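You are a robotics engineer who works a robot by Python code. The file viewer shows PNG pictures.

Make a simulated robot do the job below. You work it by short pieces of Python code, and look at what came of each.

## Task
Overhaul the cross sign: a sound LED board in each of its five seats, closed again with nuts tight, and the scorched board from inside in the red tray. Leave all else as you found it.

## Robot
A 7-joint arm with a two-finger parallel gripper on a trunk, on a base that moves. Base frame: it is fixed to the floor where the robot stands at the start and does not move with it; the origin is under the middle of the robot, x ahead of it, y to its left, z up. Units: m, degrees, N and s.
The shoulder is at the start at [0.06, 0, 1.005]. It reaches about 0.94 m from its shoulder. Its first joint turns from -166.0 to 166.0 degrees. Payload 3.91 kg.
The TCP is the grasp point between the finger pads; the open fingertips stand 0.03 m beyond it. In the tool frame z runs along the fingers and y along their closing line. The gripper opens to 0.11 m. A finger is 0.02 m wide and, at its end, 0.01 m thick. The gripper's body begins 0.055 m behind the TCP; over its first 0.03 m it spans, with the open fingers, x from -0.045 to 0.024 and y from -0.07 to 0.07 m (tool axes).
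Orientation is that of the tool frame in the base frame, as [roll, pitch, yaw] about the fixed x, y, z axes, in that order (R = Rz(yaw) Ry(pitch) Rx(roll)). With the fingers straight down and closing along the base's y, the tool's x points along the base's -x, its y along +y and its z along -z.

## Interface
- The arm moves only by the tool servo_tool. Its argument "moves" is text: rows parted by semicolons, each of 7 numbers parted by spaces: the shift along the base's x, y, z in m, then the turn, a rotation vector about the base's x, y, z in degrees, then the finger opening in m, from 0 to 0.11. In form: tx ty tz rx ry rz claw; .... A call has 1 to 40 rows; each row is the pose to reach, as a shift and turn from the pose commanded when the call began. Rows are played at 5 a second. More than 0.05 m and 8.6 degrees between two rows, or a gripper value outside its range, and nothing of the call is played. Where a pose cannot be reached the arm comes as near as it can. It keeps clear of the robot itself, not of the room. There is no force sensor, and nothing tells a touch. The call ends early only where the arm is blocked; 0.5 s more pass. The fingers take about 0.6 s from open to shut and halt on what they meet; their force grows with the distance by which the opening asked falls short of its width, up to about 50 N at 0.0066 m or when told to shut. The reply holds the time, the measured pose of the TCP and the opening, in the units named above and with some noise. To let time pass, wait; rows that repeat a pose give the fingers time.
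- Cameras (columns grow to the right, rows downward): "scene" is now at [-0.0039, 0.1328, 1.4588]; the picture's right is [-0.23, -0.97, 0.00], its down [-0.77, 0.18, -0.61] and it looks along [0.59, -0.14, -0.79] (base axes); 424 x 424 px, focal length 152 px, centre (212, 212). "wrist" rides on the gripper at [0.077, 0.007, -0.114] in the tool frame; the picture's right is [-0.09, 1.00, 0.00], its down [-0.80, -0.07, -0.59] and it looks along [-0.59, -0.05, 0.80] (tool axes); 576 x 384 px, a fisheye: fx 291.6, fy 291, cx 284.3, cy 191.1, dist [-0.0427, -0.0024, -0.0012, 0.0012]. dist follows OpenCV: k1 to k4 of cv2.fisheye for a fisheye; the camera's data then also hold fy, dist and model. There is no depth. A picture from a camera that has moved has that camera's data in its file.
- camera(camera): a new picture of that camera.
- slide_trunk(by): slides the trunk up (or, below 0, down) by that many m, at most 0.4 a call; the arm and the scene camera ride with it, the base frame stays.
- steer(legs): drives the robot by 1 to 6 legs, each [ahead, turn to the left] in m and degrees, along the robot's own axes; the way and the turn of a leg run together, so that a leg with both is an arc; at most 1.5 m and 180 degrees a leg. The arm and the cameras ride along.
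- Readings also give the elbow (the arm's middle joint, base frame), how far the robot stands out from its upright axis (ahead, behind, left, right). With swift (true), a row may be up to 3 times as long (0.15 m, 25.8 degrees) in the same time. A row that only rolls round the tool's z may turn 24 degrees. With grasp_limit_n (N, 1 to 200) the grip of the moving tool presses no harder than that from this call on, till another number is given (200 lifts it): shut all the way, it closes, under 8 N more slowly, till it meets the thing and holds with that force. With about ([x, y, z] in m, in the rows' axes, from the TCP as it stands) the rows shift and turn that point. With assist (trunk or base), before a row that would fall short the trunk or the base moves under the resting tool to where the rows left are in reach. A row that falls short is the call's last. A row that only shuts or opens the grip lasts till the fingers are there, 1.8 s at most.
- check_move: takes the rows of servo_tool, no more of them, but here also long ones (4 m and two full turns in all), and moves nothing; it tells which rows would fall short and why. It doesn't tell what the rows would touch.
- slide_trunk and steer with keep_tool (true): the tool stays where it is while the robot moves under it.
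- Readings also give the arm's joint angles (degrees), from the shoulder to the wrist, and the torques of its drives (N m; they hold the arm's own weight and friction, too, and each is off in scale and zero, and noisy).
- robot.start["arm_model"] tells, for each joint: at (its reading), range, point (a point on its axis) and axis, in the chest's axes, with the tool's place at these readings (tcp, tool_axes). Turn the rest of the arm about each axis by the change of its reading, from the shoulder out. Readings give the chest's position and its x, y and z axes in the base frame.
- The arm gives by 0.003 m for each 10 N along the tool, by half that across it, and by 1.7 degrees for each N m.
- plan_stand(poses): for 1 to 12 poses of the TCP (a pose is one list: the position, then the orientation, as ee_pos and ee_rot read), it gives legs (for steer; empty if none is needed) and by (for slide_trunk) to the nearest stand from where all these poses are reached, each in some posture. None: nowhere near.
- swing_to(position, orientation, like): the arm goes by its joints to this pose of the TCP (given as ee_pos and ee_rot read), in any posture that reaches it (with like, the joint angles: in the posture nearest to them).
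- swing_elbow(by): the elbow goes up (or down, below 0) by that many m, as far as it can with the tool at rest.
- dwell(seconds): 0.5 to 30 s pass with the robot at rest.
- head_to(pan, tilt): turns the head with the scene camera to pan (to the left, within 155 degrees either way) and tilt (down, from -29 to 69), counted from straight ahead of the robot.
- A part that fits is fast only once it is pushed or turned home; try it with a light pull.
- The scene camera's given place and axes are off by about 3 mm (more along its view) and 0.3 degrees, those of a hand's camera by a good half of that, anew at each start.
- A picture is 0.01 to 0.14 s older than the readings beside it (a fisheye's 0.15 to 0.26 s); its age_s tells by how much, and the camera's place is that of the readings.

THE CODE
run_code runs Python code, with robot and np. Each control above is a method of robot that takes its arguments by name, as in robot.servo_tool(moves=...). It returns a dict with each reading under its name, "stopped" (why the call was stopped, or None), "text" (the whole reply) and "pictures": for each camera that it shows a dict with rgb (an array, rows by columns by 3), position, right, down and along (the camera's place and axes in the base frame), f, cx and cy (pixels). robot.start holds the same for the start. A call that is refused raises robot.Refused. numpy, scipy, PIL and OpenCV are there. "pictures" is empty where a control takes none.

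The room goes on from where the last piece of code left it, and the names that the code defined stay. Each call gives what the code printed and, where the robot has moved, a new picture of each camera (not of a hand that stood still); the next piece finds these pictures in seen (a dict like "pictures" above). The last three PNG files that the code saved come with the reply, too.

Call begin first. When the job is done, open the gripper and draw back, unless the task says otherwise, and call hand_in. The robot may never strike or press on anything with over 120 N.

Request:
begin()

```text
The code runs in /workdir/runs/start0.
time: 0.0
ee_pos: [0.2778, -0.3791, 1.0453]
ee_rot: [179.9, 0.0, 180.0]
gripper_width: 0.1102
joint angles: [25.3, 13.3, -40.5, 105.8, 9.5, 64.3, -69.1]
joint torques: [-0.67, -10.9, -1.37, -6.4, -0.1, -0.05, 0.02]
elbow: [0.1524, -0.0691, 1.3672]
trunk travel left (down, up): [-0.45, 0.16]
robot x, y, heading: [0.0003, 0.001, 0.3]
stands out: [0.328, 0.25, 0.258, 0.449]
chest position: [-0.001, 0.001, 1.005]
chest axes: [[1.0, 0.0, 0.0], [0.0, 1.0, 0.0], [0.0, 0.0, 1.0]]
head pan, tilt: [-13.2, 52.5]
at 0 s; pictures: scene, wrist
```

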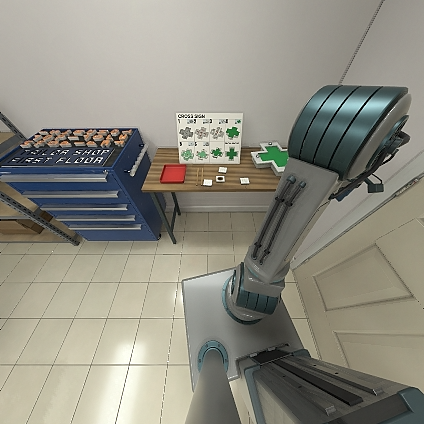

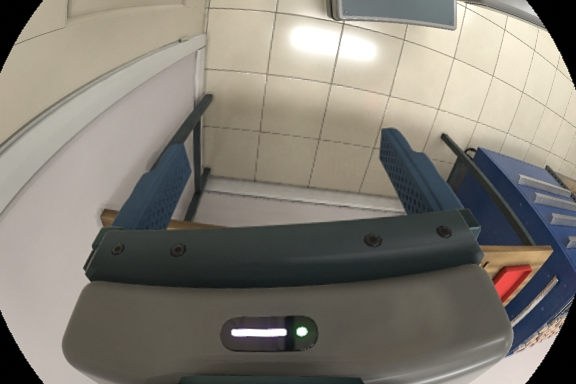

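```python
from PIL import Image
import cv2, json
print(robot.start.keys())
for k,v in robot.start.items():
    if k not in('pictures','text'): print(k,v)
for c,p in robot.start['pictures'].items():
    print(c,{k:v for k,v in p.items() if k!='rgb'})
im=robot.start['pictures']['scene']['rgb']
Image.fromarray(im[90:230,130:330]).resize((1200,840),Image.LANCZOS).save('a.png')
```

```text
dict_keys(['stopped', 'text', 'time', 'ee_pos', 'ee_rot', 'gripper_width', 'joint angles', 'joint torques', 'elbow', 'trunk travel left (down, up)', 'robot x, y, heading', 'stands out', 'chest position', 'chest axes', 'head pan, tilt', 'pictures', 'arm_model'])
stopped None
time 0.0
ee_pos [0.2778, -0.3791, 1.0453]
ee_rot [179.9, 0.0, 180.0]
gripper_width 0.1102
joint angles [25.3, 13.3, -40.5, 105.8, 9.5, 64.3, -69.1]
joint torques [-0.67, -10.9, -1.37, -6.4, -0.1, -0.05, 0.02]
elbow [0.1524, -0.0691, 1.3672]
trunk travel left (down, up) [-0.45, 0.16]
robot x, y, heading [0.0003, 0.001, 0.3]
stands out [0.328, 0.25, 0.258, 0.449]
chest position [-0.001, 0.001, 1.005]
chest axes [[1.0, 0.0, 0.0], [0.0, 1.0, 0.0], [0.0, 0.0, 1.0]]
head pan, tilt [-13.2, 52.5]
arm_model {'at': [25.28, 13.26, -40.47, 105.82, 9.48, 64.31, -69.11], 'range': [[-164.0, 164.0], [-84.0, 118.0], [-147.0, 147.0], [2.0, 147.0], [-164.0, 164.0], [-115.0, 115.0], [-172.0, 172.0]], 'point': [[0.06, 0.0, -0.1599], [0.06, 0.0, 0.0001], [0.0836, -0.0111, 0.111], [0.1536, -0.0713, 0.3633], [0.2012, -0.1785, 0.3484], [0.2776, -0.3789, 0.2453], [0.2775, -0.379, 0.1753]], 'axis': [[0.0, 0.0, -1.0], [0.4271, 0.9042, 0.0], [0.2074, -0.0979, 0.9733], [0.8961, 0.4182, -0.1489], [0.321, -0.8422, -0.4333], [0.9344, 0.3563, -0.0004], [-0.0003, -0.0003, -1.0]], 'slides': [False, False, False, False, False, False, False], 'tcp': [0.2775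, -0.379, 0.0403], 'tool_axes': [[-1.0, 0.0003, 0.0003], [0.0003, 1.0, -0.0003], [-0.0003, -0.0003, -1.0]]}
scene {'position': array([-0.0039,  0.1328,  1.4588]), 'right': array([-0.2292, -0.9734,  0.    ]), 'down': array([-0.7721,  0.1818, -0.6089]), 'along': array([ 0.5927, -0.1395, -0.7932]), 'f': 152.4, 'cx': 212.0, 'cy': 212.0, 'age_s': 0.046}
wrist {'position': array([ 0.2005, -0.3725,  1.1592]), 'right': array([ 8.820e-02,  9.961e-01, -2.000e-04]), 'down': array([ 0.8011, -0.0708,  0.5944]), 'along': array([ 0.5921, -0.0526, -0.8042]), 'f': 291.6, 'cx': 284.3, 'cy': 191.1, 'fy': 291.0, 'dist': array([-0.0427, -0.0024, -0.0012,  0.0012]), 'model': 'fisheye', 'age_s': 0.217}
at 0 s; pictures: a.png
```

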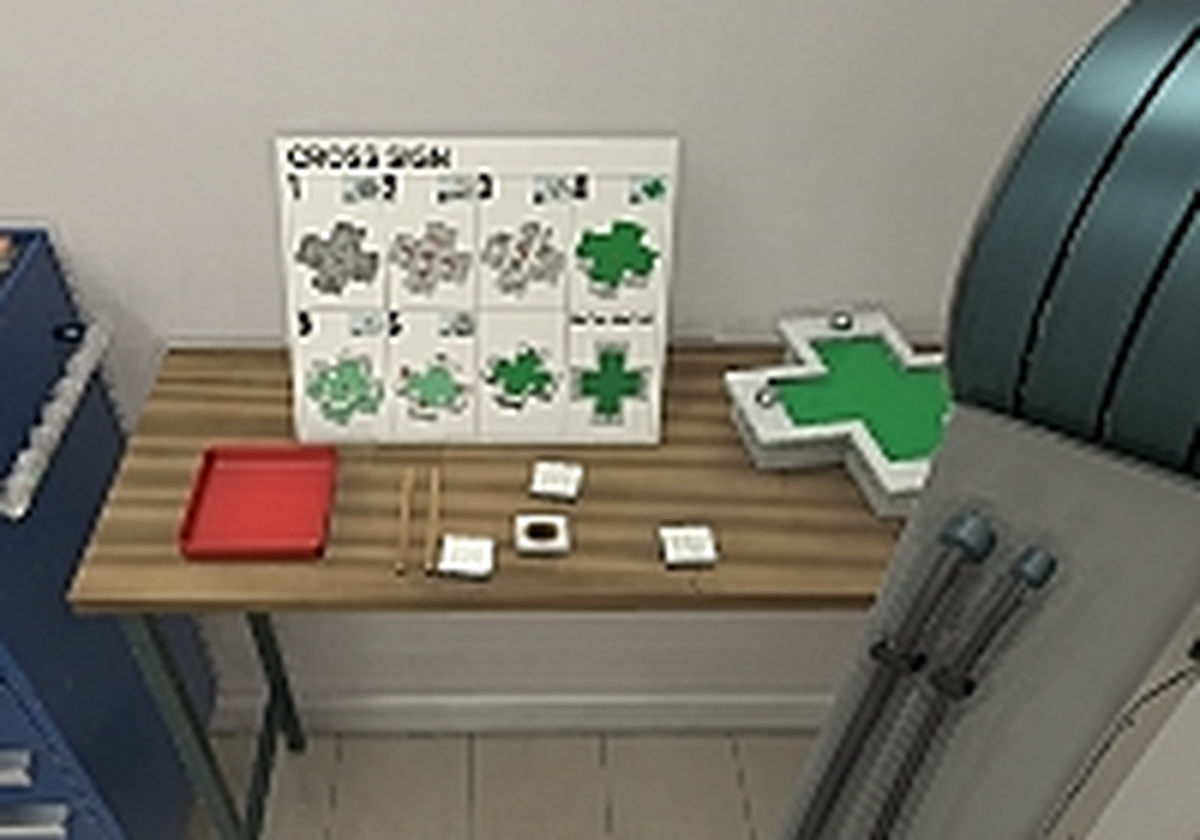

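```python
import time
from scipy.spatial.transform import Rotation as Rot
np.set_printoptions(precision=4,suppress=True,linewidth=150)
def ray(p,u,v):
    u=np.asarray(u,float);v=np.asarray(v,float)
    if p.get('model')=='fisheye':
        x=(u-p['cx'])/p['f']; y=(v-p['cy'])/p['fy']
        td=np.hypot(x,y); k=p['dist']; t=td.copy()
        for i in range(12):
            t=td/(1+k[0]*t**2+k[1]*t**4+k[2]*t**6+k[3]*t**8)
        s=np.where(td>1e-9,np.sin(t)/np.maximum(td,1e-9),1)
        d=np.stack([x*s,y*s,np.cos(t)],-1)
    else:
        d=np.stack([(u-p['cx'])/p['f'],(v-p['cy'])/p['f'],np.ones_like(u)],-1)
        d=d/np.linalg.norm(d,axis=-1,keepdims=True)
    M=np.array([p['right'],p['down'],p['along']])
    return d@M
def onz(p,u,v,z):
    d=ray(p,u,v); o=np.array(p['position'])
    return o+d*((z-o[2])/d[...,2])[...,None]
def proj(p,P):
    M=np.array([p['right'],p['down'],p['along']])
    c=(np.asarray(P,float)-p['position'])@M.T
    if p.get('model')=='fisheye':
        r=np.hypot(c[...,0],c[...,1]); t=np.arctan2(r,c[...,2]); k=p['dist']
        td=t*(1+k[0]*t**2+k[1]*t**4+k[2]*t**6+k[3]*t**8)
        s=td/np.maximum(r,1e-12)
        return np.stack([p['cx']+p['f']*c[...,0]*s,p['cy']+p['fy']*c[...,1]*s],-1)
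    return np.stack([p['cx']+p['f']*c[...,0]/c[...,2],p['cy']+p['f']*c[...,1]/c[...,2]],-1)
def tri(obs):
    A=np.zeros((3,3));b=np.zeros(3)
    for p,u,v in obs:
        d=ray(p,u,v);Pm=np.eye(3)-np.outer(d,d);A+=Pm;b+=Pm@p['position']
    X=np.linalg.solve(A,b)
    return X,[np.round(proj(p,X)-[u,v],1).tolist() for p,u,v in obs]
def crop(p,u0,v0,u1,v1,s,name,grid=0):
    im=p['rgb'] if isinstance(p,dict) else p
    o=cv2.resize(np.ascontiguousarray(im[v0:v1,u0:u1]),None,fx=s,fy=s,interpolation=cv2.INTER_CUBIC)
    if grid:
        for u in range((u0+grid-1)//grid*grid,u1,grid):
            x=int((u-u0+.5)*s); cv2.line(o,(x,0),(x,8),(255,0,0),1); cv2.putText(o,str(u),(x+2,18),0,.4,(255,0,0),1)
        for v in range((v0+grid-1)//grid*grid,v1,grid):
            y=int((v-v0+.5)*s); cv2.line(o,(0,y),(8,y),(255,0,0),1); cv2.putText(o,str(v),(10,y+4),0,.4,(255,0,0),1)
    Image.fromarray(o).save(name)
p=robot.start['pictures']['scene']
def c(x,y): return 130+x/6,90+y/6
for z in(0.7,0.75,0.8):
  print(z)
  for n,(x,y) in dict(fl=(72,597),bl=(168,350),fr=(870,597),tray=(262,505),sign=(870,395),b=(542,532),posterL=(300,440),posterR=(660,440)).items():
    print(n,onz(p,*c(x,y),z))
print(onz(p,*c(300,750),0), onz(p,*c(600,735),0))
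```

```text
0.7
fl [0.8721 0.4357 0.7   ]
bl [1.3994 0.3151 0.7   ]
fr [ 0.6563 -0.4808  0.7   ]
tray [0.9913 0.204  0.7   ]
sign [ 1.04   -0.6795  0.7   ]
b [ 0.8572 -0.1345  0.7   ]
posterL [1.1207 0.1415 0.7   ]
posterR [ 1.0063 -0.3442  0.7   ]
0.75
fl [0.8144 0.4158 0.75  ]
bl [1.3069 0.3031 0.75  ]
fr [ 0.6128 -0.4404  0.75  ]
tray [0.9257 0.1993 0.75  ]
sign [ 0.9712 -0.626   0.75  ]
b [ 0.8005 -0.1169  0.75  ]
posterL [1.0466 0.1409 0.75  ]
posterR [ 0.9398 -0.3128  0.75  ]
0.8
fl [0.7567 0.3958 0.8   ]
bl [1.2144 0.2911 0.8   ]
fr [ 0.5693 -0.3999  0.8   ]
tray [0.8601 0.1946 0.8   ]
sign [ 0.9024 -0.5724  0.8   ]
b [ 0.7438 -0.0993  0.8   ]
posterL [0.9725 0.1403 0.8   ]
posterR [ 0.8732 -0.2813  0.8   ]
[1.1296 0.2568 0.    ] [ 1.0291 -0.3329  0.    ]
at 0 s; pictures: none, as the robot has not moved
```

```python
ims=[]
for pan,tilt in [(-60,45),(-100,50),(30,50),(-13,35)]:
    r=robot.head_to(pan=pan,tilt=tilt)
    p=r['pictures'].get('scene') or robot.camera(camera='scene')['pictures']['scene']
    ims.append(p)
print(r['text'])
Image.fromarray(np.vstack([np.hstack([ims[0]['rgb'],ims[1]['rgb']]),np.hstack([ims[2]['rgb'],ims[3]['rgb']])])).resize((1272,1272),Image.LANCZOS).save('a.png')
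```

```text
time: 7.0
ee_pos: [0.2778, -0.3791, 1.0453]
ee_rot: [179.9, 0.0, 180.0]
gripper_width: 0.1102
joint angles: [25.3, 13.3, -40.5, 105.8, 9.5, 64.3, -69.1]
joint torques: [-0.63, -10.96, -1.27, -6.52, -0.16, -0.04, 0.01]
elbow: [0.1524, -0.0691, 1.3672]
trunk travel left (down, up): [-0.45, 0.16]
robot x, y, heading: [0.0003, 0.001, 0.3]
stands out: [0.328, 0.25, 0.258, 0.449]
chest position: [-0.001, 0.001, 1.005]
chest axes: [[1.0, 0.0, 0.0], [0.0, 1.0, 0.0], [0.0, 0.0, 1.0]]
head pan, tilt: [-12.9, 35.0]
at 7 s; pictures: scene, wrist, a.png
```

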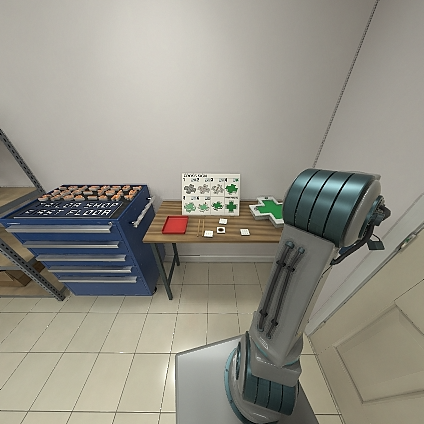

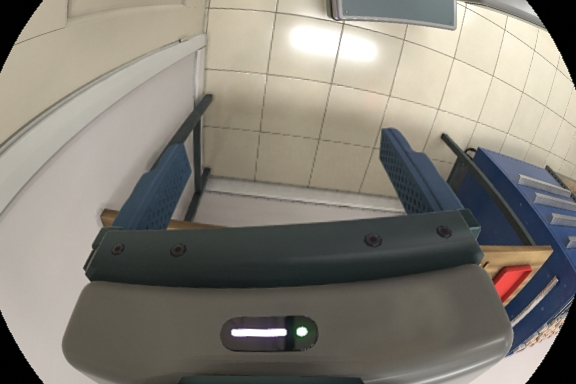

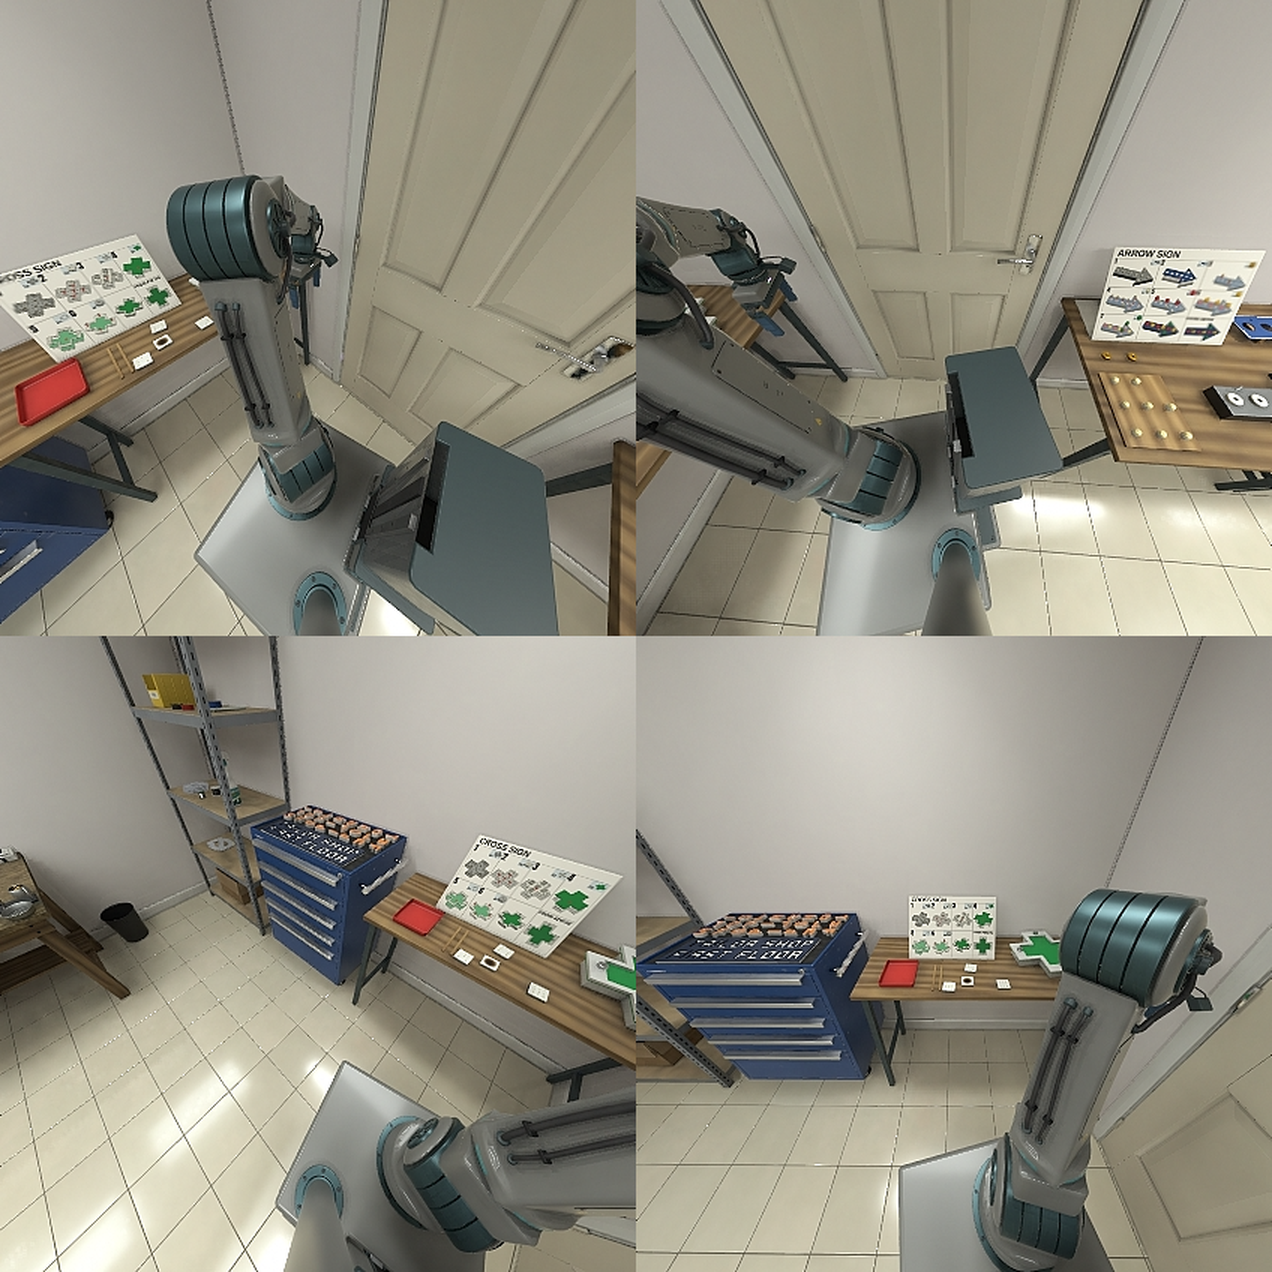

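```python
TH=np.radians(-13.2)
RT=Rot.from_euler('z',TH).as_matrix()
def toT(P): return np.asarray(P)@RT
def toB(P): return np.asarray(P)@RT.T
p=ims[1]
for x,y in [(890,378),(945,378),(1040,380)]:
    print(toT(onz(p,(x-636)/1.5,y/1.5,0)))
p=ims[0]
for x,y in [(340,385),(410,440)]:
    print(toT(onz(p,x/1.5,y/1.5,0)))
p=ims[3]
for x,y in [(900,1030),(1050,1030),(892,1084)]:
    print(toT(onz(p,(x-636)/1.5,(y-636)/1.5,0)))
w=robot.start['pictures']['wrist'];s=robot.start['pictures']['scene']
print(toT(onz(w,207,190,0)),toT(onz(w,207,40,0)),toT(onz(w,207,97,0)))
print(toT(onz(w,103,212,0.75)),toT(onz(w,552,248,0.75)))
X,e=tri([(w,552,248),(s,*c(72,597))]);print(toT(X),e)
```

```text
[ 0.3708 -0.611   0.    ]
[-0.0046 -0.6319  0.    ]
[-0.6504 -0.6535  0.    ]
[ 0.3824 -0.619   0.    ]
[-0.1457 -0.6273  0.    ]
[1.0799 0.5494 0.    ]
[ 1.086  -0.6019  0.    ]
[0.6813 0.52   0.    ]
[ 1.1771 -0.5843  0.    ] [ 0.435  -0.6036  0.    ] [ 0.6851 -0.5886  0.    ]
[ 0.6931 -0.6613  0.75  ] [0.696  0.7182 0.75  ]
[0.6271 0.5462 0.8182] [[-0.0, 0.1], [-0.0, 0.0]]
at 7 s; pictures: none, as the robot has not moved
```

```python
r=robot.slide_trunk(by=0.12)
r=robot.steer(legs=[[0,-13.5],[0.2,0]])
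print(r['text'])
r=robot.head_to(pan=-10,tilt=50)
```

```text
time: 11.7
ee_pos: [0.377, -0.4808, 1.1657]
ee_rot: [180.0, 0.0, 166.4]
gripper_width: 0.1102
joint angles: [25.3, 13.3, -40.5, 105.8, 9.5, 64.3, -69.1]
joint torques: [-0.42, -10.88, -1.33, -6.5, -0.15, -0.02, 0.01]
elbow: [0.328, -0.152, 1.4893]
trunk travel left (down, up): [-0.57, 0.04]
robot x, y, heading: [0.1968, -0.0483, -13.4]
stands out: [0.328, 0.25, 0.258, 0.449]
chest position: [0.1959, -0.0469, 1.125]
chest axes: [[0.9722, -0.2342, -0.0003], [0.2342, 0.9722, 0.0001], [0.0003, -0.0001, 1.0]]
head pan, tilt: [-12.9, 35.0]
at 13 s; pictures: scene, wrist
```

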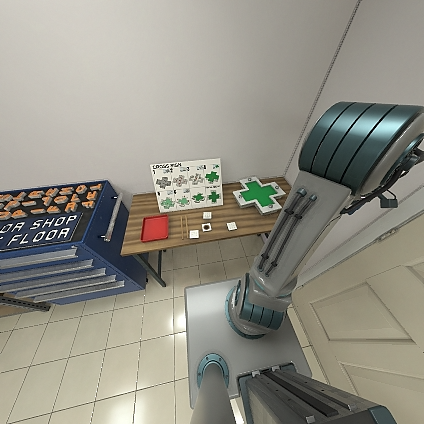

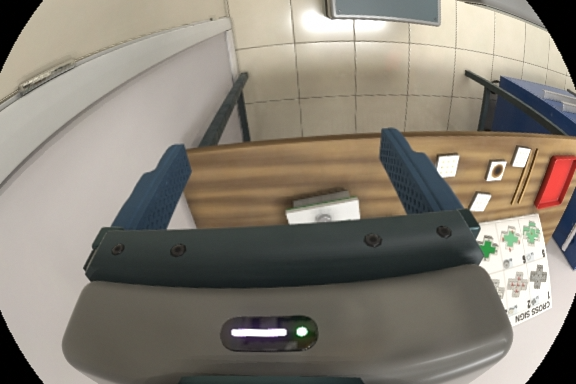

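```python
D0=np.diag([-1.,1,-1])
def ori(yaw=0,pitch=0,roll=0):
    # orientation in table frame; pitch>0: fingers swing forward (+x)
    return Rot.from_euler('z',yaw,degrees=True).as_matrix()@Rot.from_euler('y',-pitch,degrees=True).as_matrix()@Rot.from_euler('x',roll,degrees=True).as_matrix()@D0
S={}
def meas(r):
    return toT(np.array(r['ee_pos'])), RT.T@Rot.from_euler('xyz',r['ee_rot'],degrees=True).as_matrix()
def sync(r):
    S['p'],S['R']=meas(r); S['r']=r
def ypr(R):
    e=Rot.from_matrix(R@D0.T).as_euler('ZYX',degrees=True); return np.array([e[0],-e[1],e[2]])
def rep(r=None):
    r=r or S['r']; p,R=meas(r)
    print('t',r['time'],'p',p,'ypr',ypr(R).round(1),'err',((p-S['p'])*1000).round(1),'w',r['gripper_width'],'q',r['joint angles'],'tq',r['joint torques'],'stop',r['stopped'])
def rows_for(wps,step=0.04,astep=7,claw=None):
    p0,R0=S['p'],S['R']; pc,Rc=p0,R0; cl=S['claw'] if claw is None else claw
    out=[]
    for wp in wps:
        p=pc if wp[0] is None else np.array(wp[0],float); R=Rc if len(wp)<2 or wp[1] is None else wp[1]
        if len(wp)>2 and wp[2] is not None: cl=wp[2]
        rv=Rot.from_matrix(R@Rc.T).as_rotvec()
        n=int(max(1,np.ceil(np.linalg.norm(p-pc)/step-1e-9),np.ceil(np.degrees(np.linalg.norm(rv))/astep-1e-9)))
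        for i in range(1,n+1):
            out.append((pc+(p-pc)*i/n,Rot.from_rotvec(rv*i/n).as_matrix()@Rc,cl))
        pc,Rc=p,R
    return out
def fmt(rows):
    p0,R0=S['p'],S['R']
    return '; '.join(' '.join('%.5f'%x for x in [*toB(p-p0),*toB(Rot.from_matrix(R@R0.T).as_rotvec(degrees=True)),cl]) for p,R,cl in rows)
def play(rows,quiet=False,**kw):
    for i in range(0,len(rows),40):
        ch=rows[i:i+40]
        # keep the turn within a call under 170 deg
        r=robot.servo_tool(moves=fmt(ch),**kw)
        S['r']=r; S['claw']=ch[-1][2]
        if r['stopped'] or 'short' in r['text']:
            print('!!',r['text']); sync(r); return r
        S['p'],S['R']=ch[-1][0],ch[-1][1]
    if not quiet: rep(r)
    return r
def go(p=None,R=None,claw=None,step=0.04,astep=7,quiet=False,**kw):
    return play(rows_for([(p,R,claw)],step,astep),quiet,**kw)
def path(wps,step=0.04,astep=7,quiet=False,**kw):
    return play(rows_for(wps,step,astep),quiet,**kw)
def chk(wps):
    rows=rows_for(wps,0.15,25)
    print(robot.check_move(moves=fmt(rows))['text'])
def cam(n='wrist'):
    p=robot.camera(camera=n)['pictures'][n]; return picT(p)
def picT(p):
    q=dict(p)
    for k in('position','right','down','along'): q[k]=toT(np.array(p[k]))
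    return q
def undist(p,name=None,f=500,W=1100,H=800,look=None,up=(0,0,1)):
    # pinhole view toward point look
    a=np.array(look)-p['position'];a/=np.linalg.norm(a)
    rt=np.cross(a,up);rt/=np.linalg.norm(rt);dn=np.cross(a,rt)
    u,v=np.meshgrid(np.arange(W)-W/2,np.arange(H)-H/2)
    P=p['position']+a+u[...,None]/f*rt+v[...,None]/f*dn
    m=proj(p,P).astype(np.float32)
    o=cv2.remap(p['rgb'],m[...,0],m[...,1],cv2.INTER_CUBIC)
    if name: Image.fromarray(o).save(name)
    return o
def top(p,cx,cy,z,half=0.1,N=900,name=None,grid=0.02):
    # top-down view: up=+x, left=+y
    s=2*half/N
    u,v=np.meshgrid(np.arange(N),np.arange(N))
    P=np.stack([cx+half-(v+.5)*s,cy+half-(u+.5)*s,np.full(u.shape,z,float)],-1)
    m=proj(p,P).astype(np.float32)
    o=cv2.remap(p['rgb'],m[...,0],m[...,1],cv2.INTER_CUBIC)
    if grid:
        for x in np.arange(np.ceil((cx-half)/grid),np.floor((cx+half)/grid)+1)*grid:
            vv=int((cx+half-x)/s); cv2.line(o,(0,vv),(10,vv),(255,0,0),1); cv2.putText(o,'%.3f'%x,(12,vv+4),0,.4,(255,0,0),1)
            for y in np.arange(np.ceil((cy-half)/grid),np.floor((cy+half)/grid)+1)*grid:
                uu=int((cy+half-y)/s); cv2.circle(o,(uu,vv),1,(255,0,0),-1)
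        for y in np.arange(np.ceil((cy-half)/grid),np.floor((cy+half)/grid)+1)*grid:
            uu=int((cy+half-y)/s); cv2.line(o,(uu,0),(uu,10),(255,0,0),1); cv2.putText(o,'%.3f'%y,(uu-20,22),0,.4,(255,0,0),1)
    if name: Image.fromarray(o).save(name)
    return o
sync(r); S['claw']=0.11; rep()
s1=picT(seen['scene']); s0=picT(robot.start['pictures']['scene']); w1=picT(seen['wrist'])
top(s1,0.85,0,0.82,0.65,1100,'a.png',0.1)
chk([((0.6,0.0,1.17),ori(0,0)),((0.75,0.13,1.13),ori(0,35))])
```

```text
t 12.9 p [ 0.4766 -0.3821  1.1659] ypr [-0.4 -0.   0. ] err [0. 0. 0.] w 0.1102 q [25.3, 13.3, -40.5, 105.8, 9.5, 64.3, -69.1] tq [-0.62, -10.94, -1.31, -6.49, -0.14, -0.03, 0.0] stop None
every row is in reach
at 13 s; pictures: scene, wrist, a.png
```

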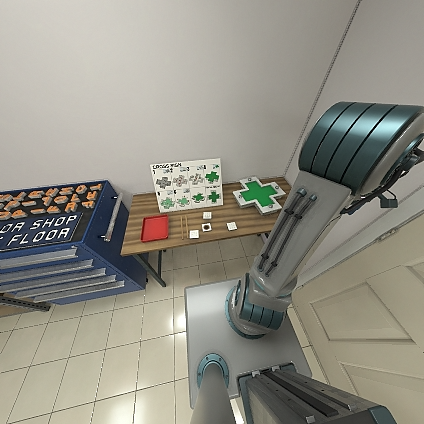

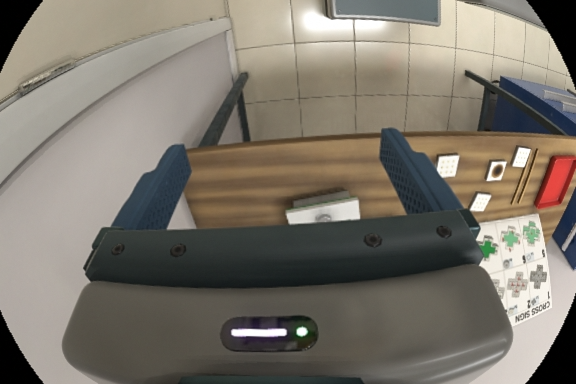

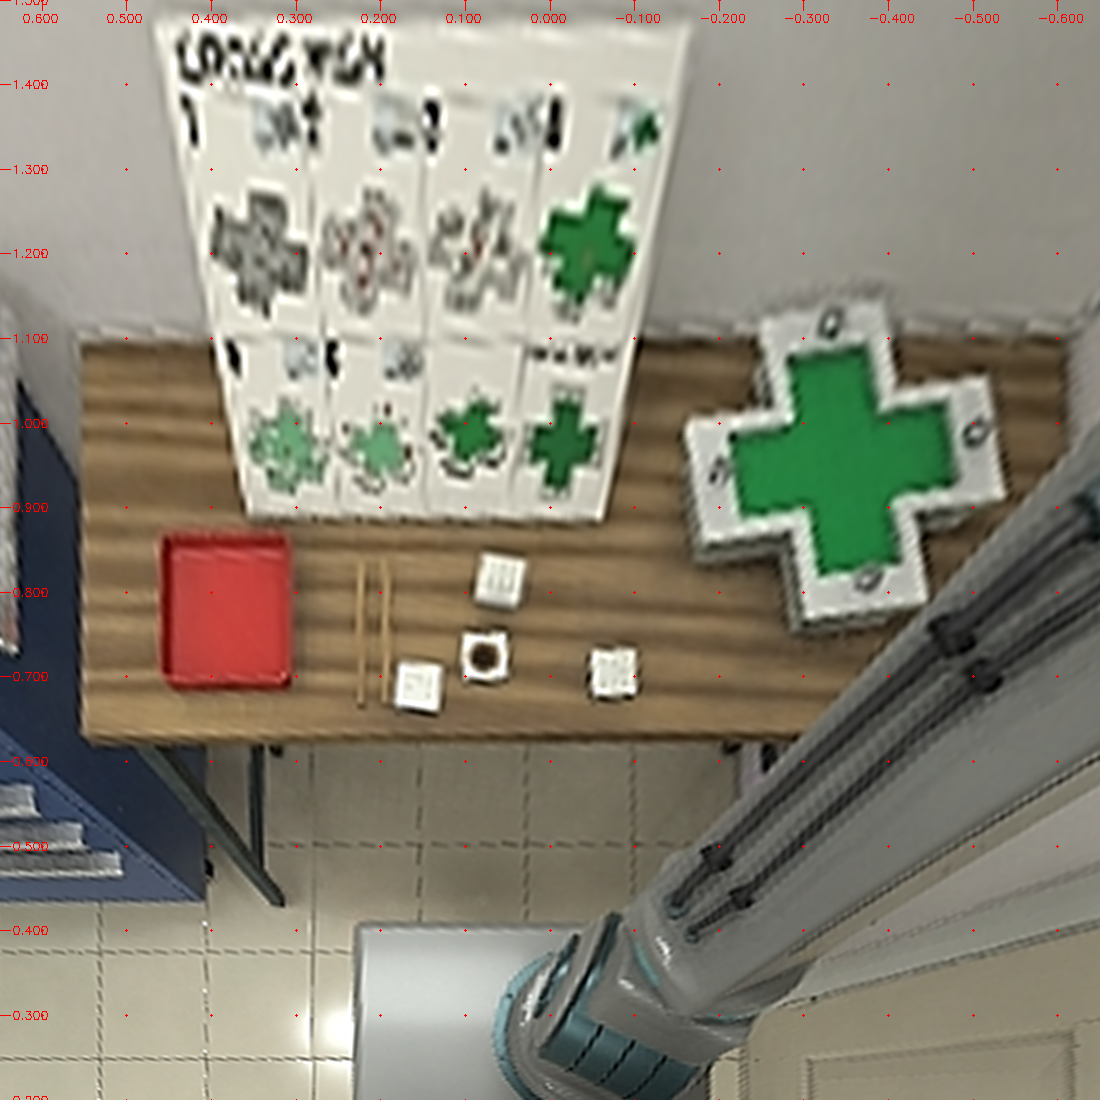

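```python
CAMT=np.array([0.077,0.007,-0.114])
def camto(cp,R): return np.array(cp)-R@CAMT
R=ori(0,41)
path([((0.6,0.0,1.17),ori(0,0)),(camto((0.72,0.145,1.09),R),R)])
w=cam(); undist(w,'a.png',700,1300,900,look=(0.96,0.145,0.947))
```

```text
t 17.3 p [0.8519 0.1387 1.0529] ypr [-0.  41.  -0.1] err [-1.   0.7 -1.6] w 0.1102 q [-35.5, 30.2, -23.0, 109.4, -20.3, 3.4, 38.9] tq [-1.13, -17.13, -2.13, -5.39, -0.18, -0.72, -0.02] stop None
at 17 s; pictures: scene, wrist, a.png
```

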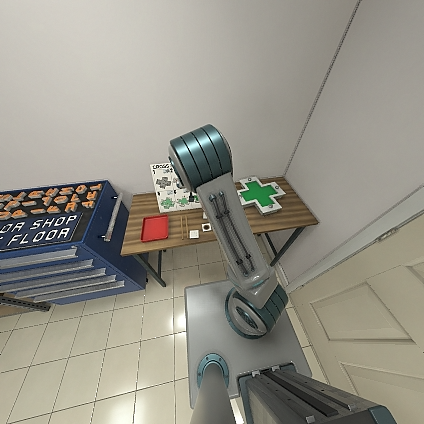

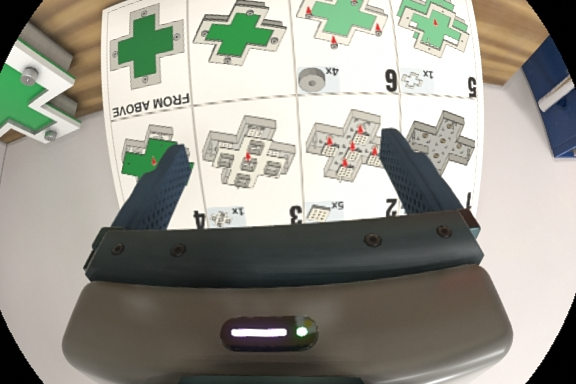

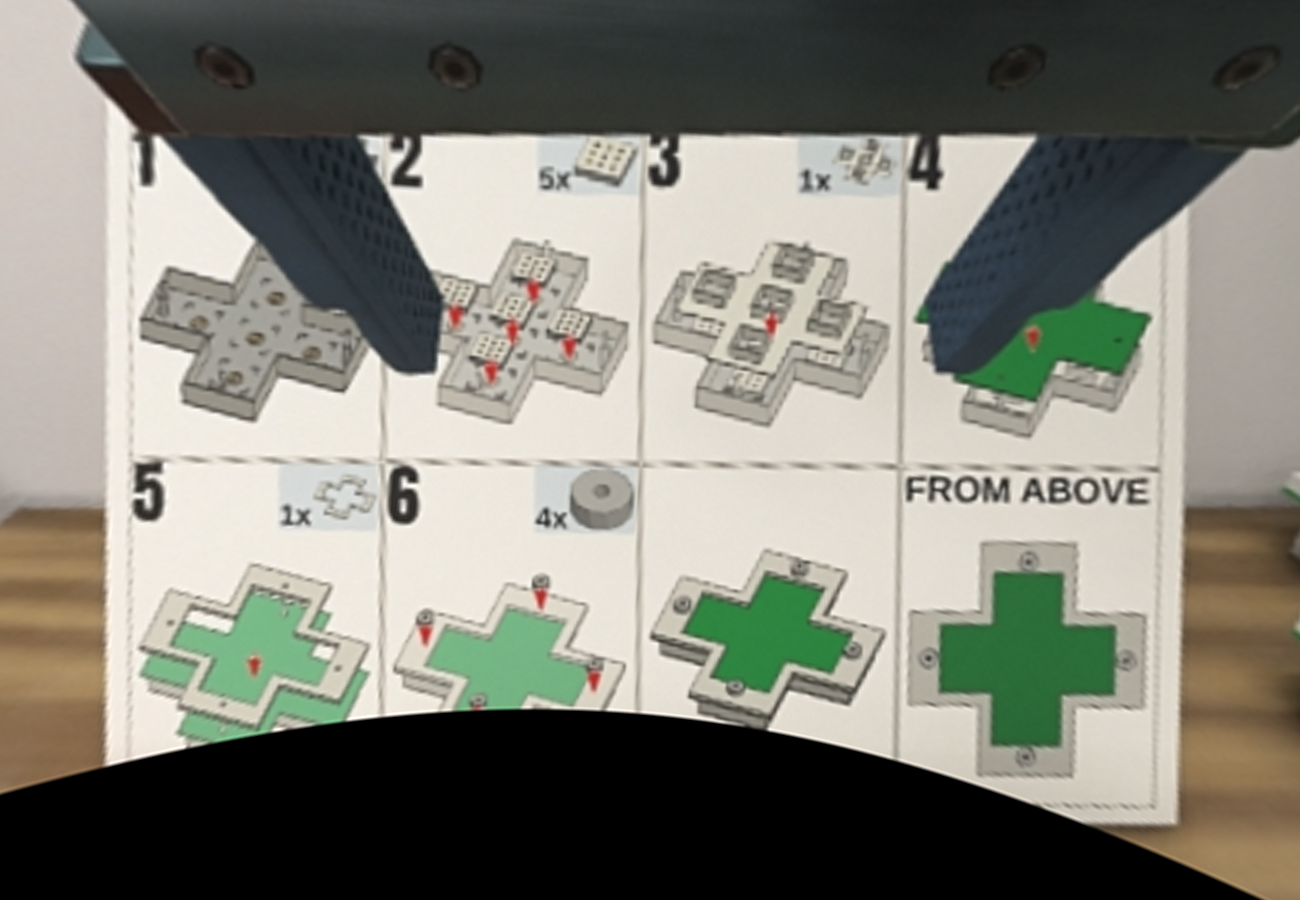

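```python
n=np.array([-0.857,0,0.515]); upv=np.array([0.515,0,0.857]); pc=np.array([0.96,0.145,0.947])
R=ori(0,41)
outs=[]
for k,(dy,du) in enumerate([(0.10,0.045),(-0.09,0.045),(0.10,-0.075)]):
    t=pc+[0,dy,0]+du*upv
    go(camto(t+0.215*n,R),R); robot.dwell(seconds=0.5)
    w=cam(); undist(w,'p%d.png'%k,1200,1300,750,look=t)
```

```text
t 18.6 p [0.9319 0.2383 1.0611] ypr [ 0.1 40.9 -0.3] err [0.1 0.3 0.3] w 0.1102 q [-36.1, 42.5, -18.0, 83.9, -16.3, 18.3, 40.2] tq [-1.09, -21.65, -2.4, -6.44, -0.3, -0.68, 0.07] stop None
t 20.5 p [0.9326 0.0496 1.0612] ypr [ 0.3 41.1 -0.2] err [0.8 1.6 0.4] w 0.1102 q [-7.3, 34.9, -2.2, 95.9, -16.8, 8.6, 21.2] tq [-0.63, -19.3, -0.63, -6.74, -0.15, -0.66, 0.06] stop None
t 22.6 p [0.872  0.2385 0.9561] ypr [ 0.1 41.1 -0.2] err [ 1.9  0.5 -1.8] w 0.1102 q [-48.5, 48.8, -29.9, 98.6, -5.4, 1.1, 40.0] tq [-0.3, -21.02, -3.93, -4.6, -0.14, -0.67, -0.03] stop None
at 23 s; pictures: scene, wrist, p0.png, p1.png, p2.png
```

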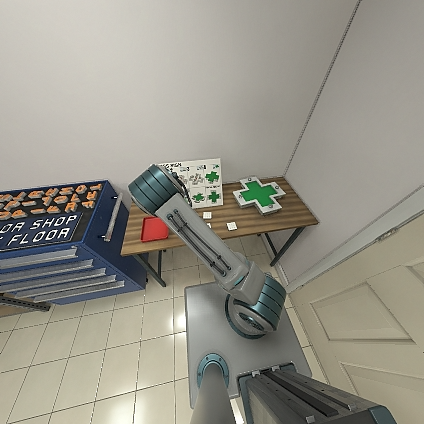

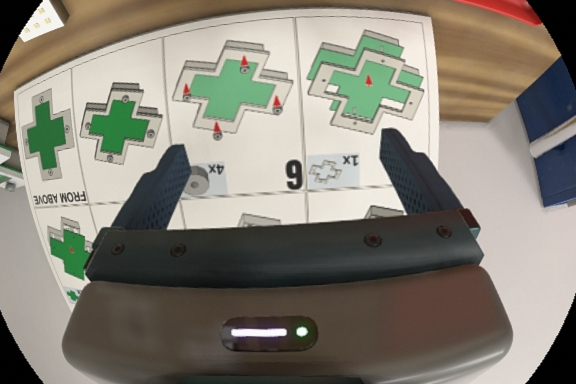

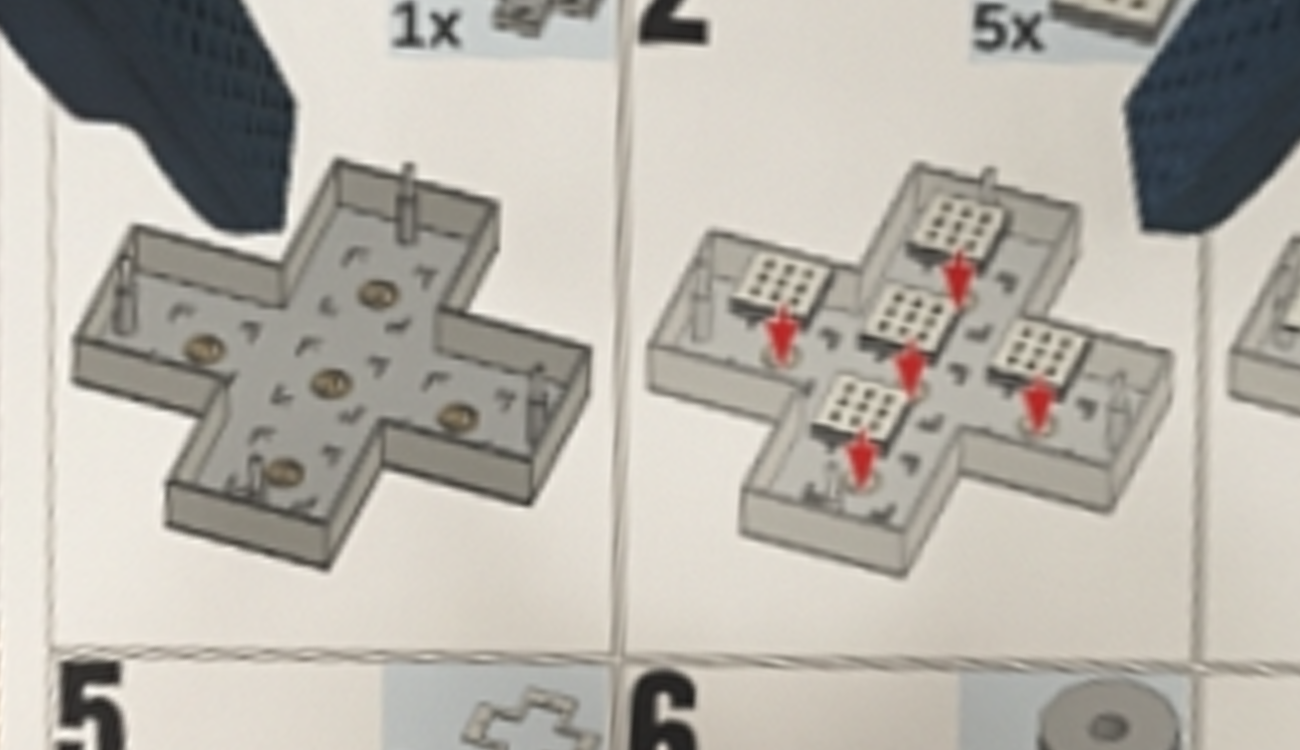

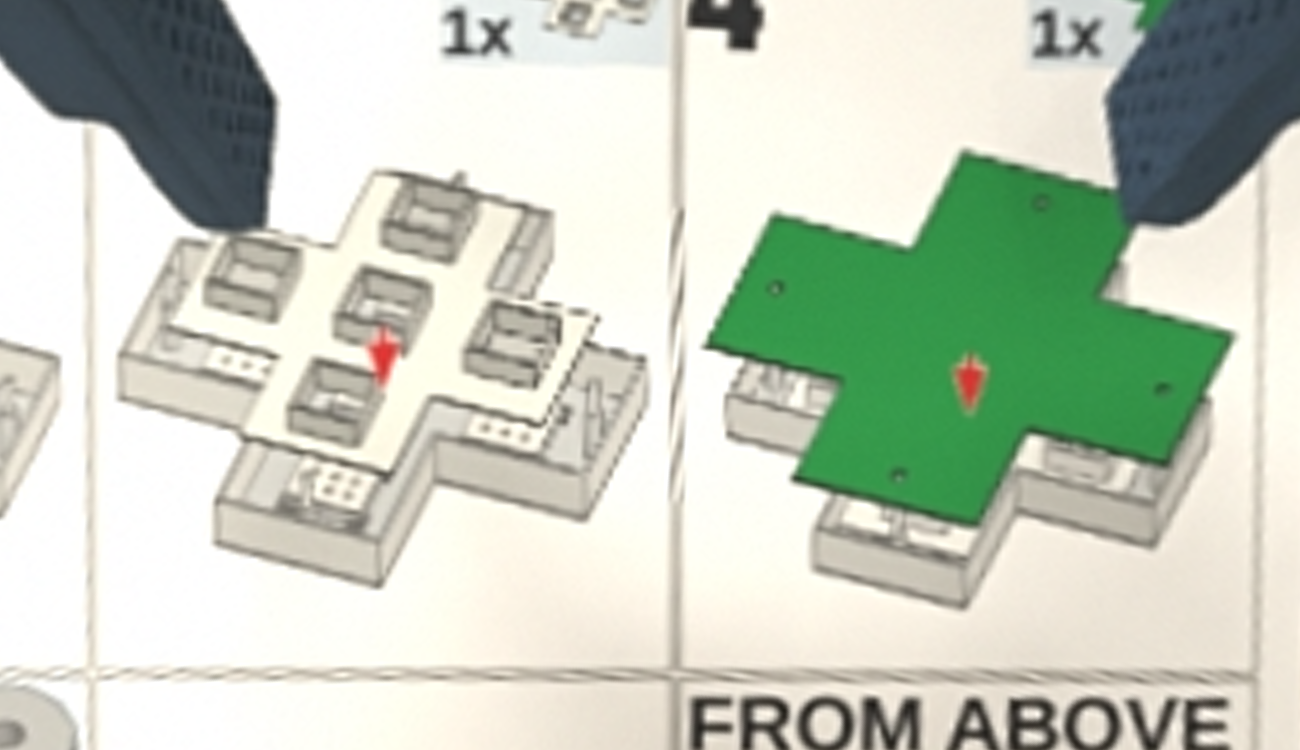

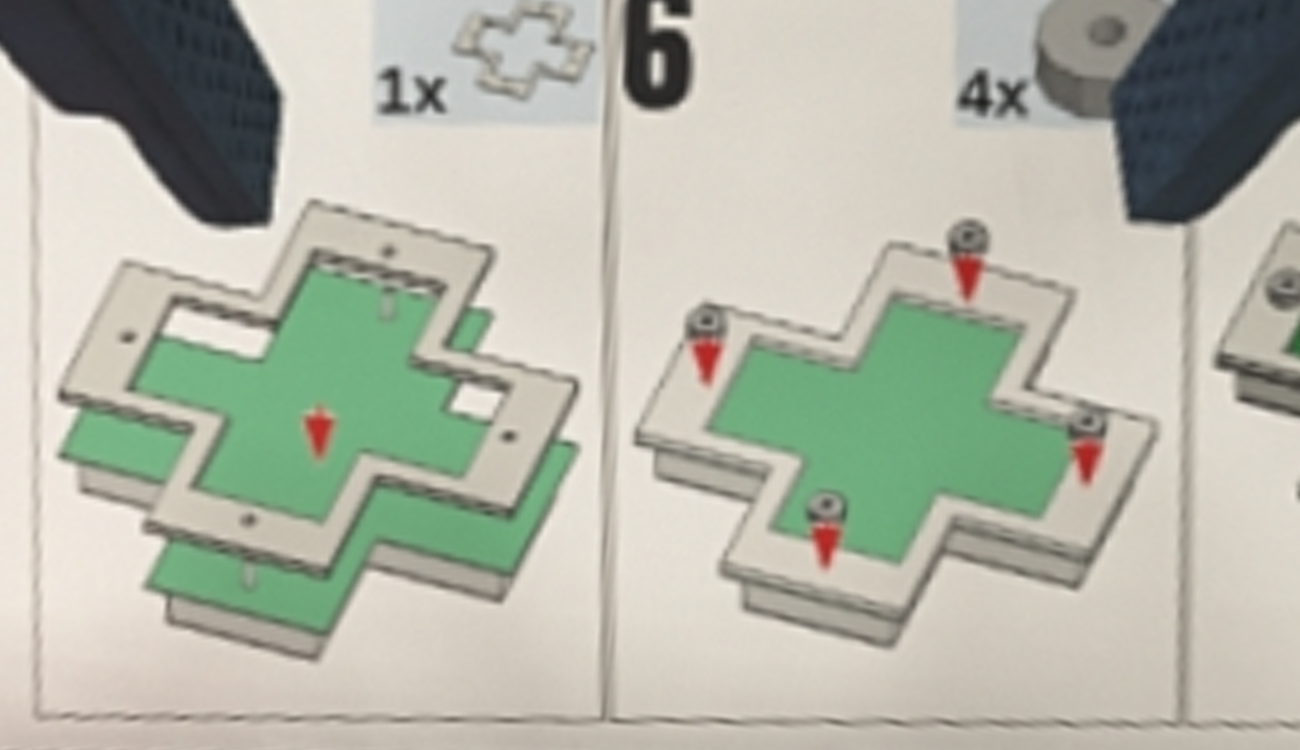

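```python
R=ori(0,0)
path([((0.80,0.2,1.05),ori(0,20)),((0.73,0.13,0.98),R)]); robot.dwell(seconds=0.5)
wb1=cam(); top(wb1,0.75,0.13,0.825,0.15,1000,'p0.png')
go((0.73,-0.03,0.98)); robot.dwell(seconds=0.5)
wb2=cam(); top(wb2,0.75,0.0,0.825,0.15,1000,'p1.png')
```

```text
t 25.1 p [0.7301 0.1319 0.9808] ypr [-0.   0.2  0.1] err [0.1 1.9 0.8] w 0.1102 q [-19.3, 31.6, -4.0, 108.4, 3.6, 39.9, 12.8] tq [-0.94, -16.8, -0.32, -5.18, -0.12, 0.05, 0.06] stop None
t 26.8 p [ 0.7299 -0.0277  0.9768] ypr [0.  0.2 0.2] err [-0.1  2.3 -3.2] w 0.1102 q [-0.4, 30.0, -4.4, 111.9, 4.1, 38.0, -7.0] tq [-0.74, -16.54, -0.64, -4.83, -0.19, -0.05, 0.04] stop None
at 27 s; pictures: scene, wrist, p0.png, p1.png
```

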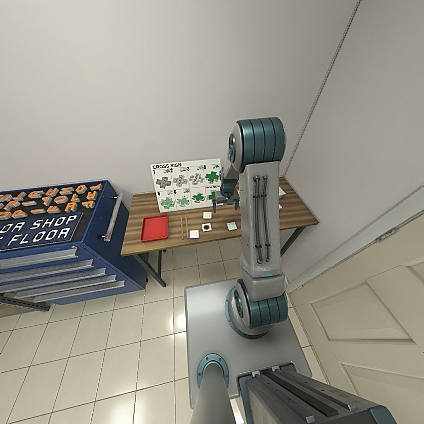

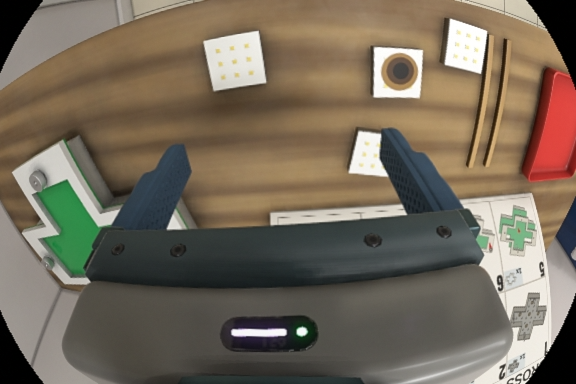

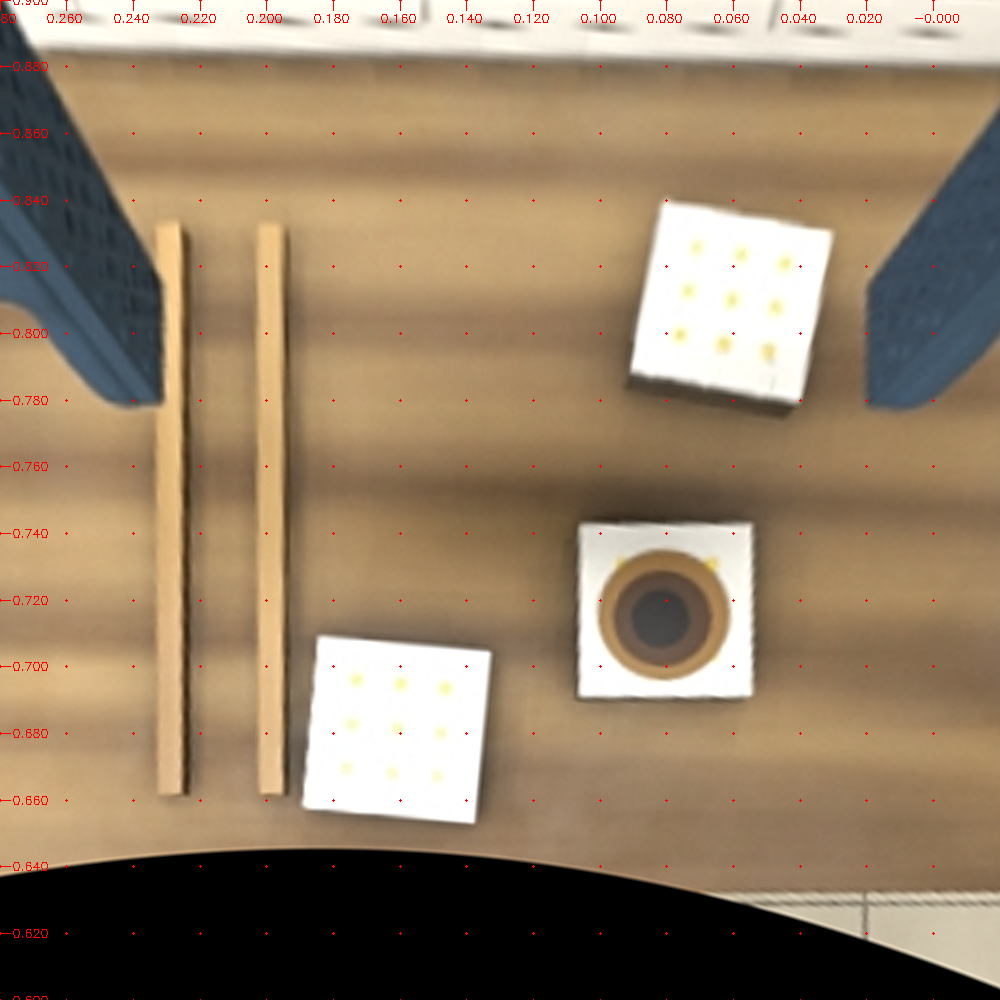

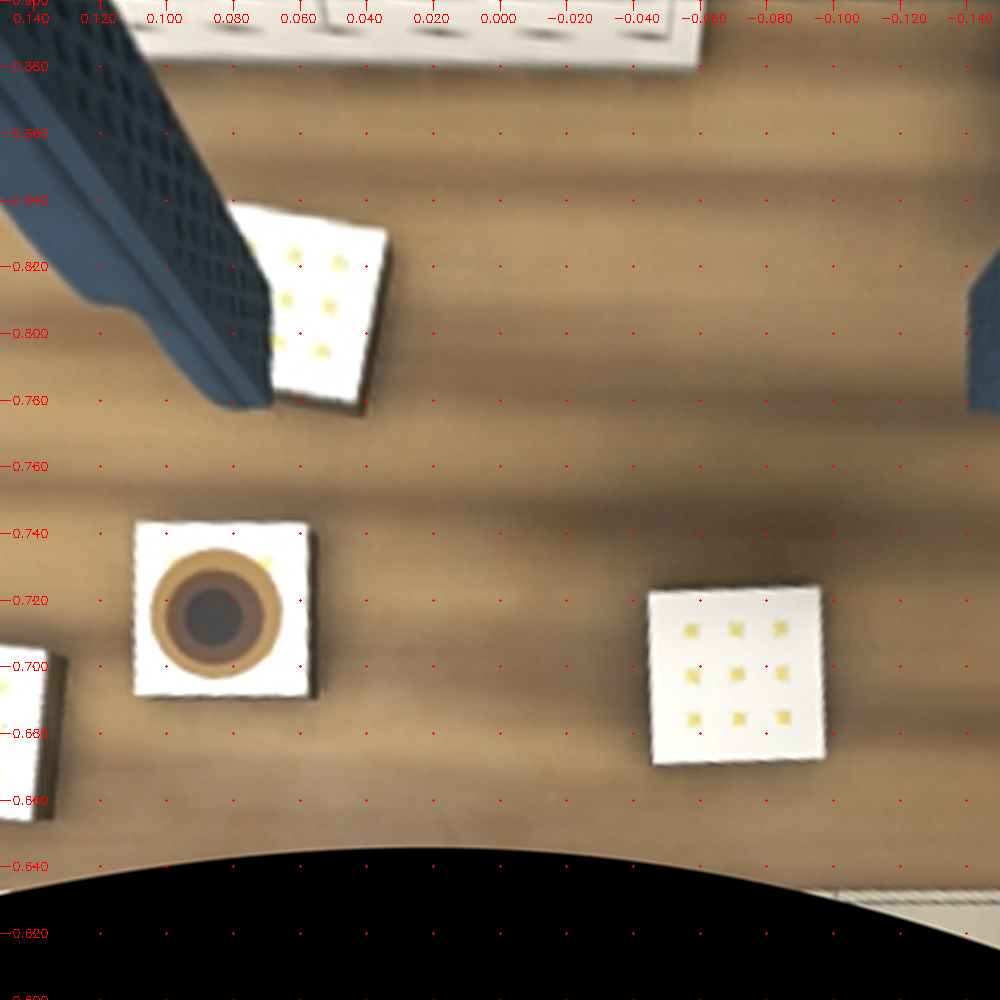

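```python
go((0.80,-0.30,1.06),ori(0,12)); robot.dwell(seconds=0.5)
ws1=cam(); top(ws1,0.88,-0.31,0.87,0.22,1100,'p0.png')
go((0.82,-0.22,1.03),ori(-20,20)); robot.dwell(seconds=0.5)
ws2=cam(); top(ws2,0.88,-0.31,0.87,0.22,1100,'p1.png')
go((0.68,-0.33,0.93),ori(0,45)); robot.dwell(seconds=0.5)
ws3=cam(); undist(ws3,'p2.png',900,1300,800,look=(0.8,-0.33,0.85))
```

```text
t 29.3 p [ 0.8008 -0.3001  1.0583] ypr [-0.  12.   0.2] err [ 0.8 -0.1 -1.7] w 0.1102 q [29.6, 37.2, -1.9, 83.4, 9.9, 49.7, -37.1] tq [-0.67, -20.4, 0.04, -6.39, -0.11, -0.29, 0.04] stop None
t 31.0 p [ 0.82   -0.2188  1.0281] ypr [-20.2  19.9   0.2] err [ 0.   1.2 -1.9] w 0.1102 q [14.5, 33.6, -9.2, 97.6, 11.6, 29.6, -10.5] tq [-0.23, -19.17, -0.39, -6.28, -0.12, -0.33, -0.02] stop None
t 33.1 p [ 0.682  -0.3296  0.9286] ypr [ 0.1 45.  -0.3] err [ 2.   0.4 -1.4] w 0.1102 q [90.5, 55.2, 50.8, 120.1, -2.1, -5.8, -62.4] tq [-0.39, -16.45, 6.61, -2.15, -0.09, -0.54, 0.06] stop None
at 34 s; pictures: scene, wrist, p0.png, p1.png, p2.png
```

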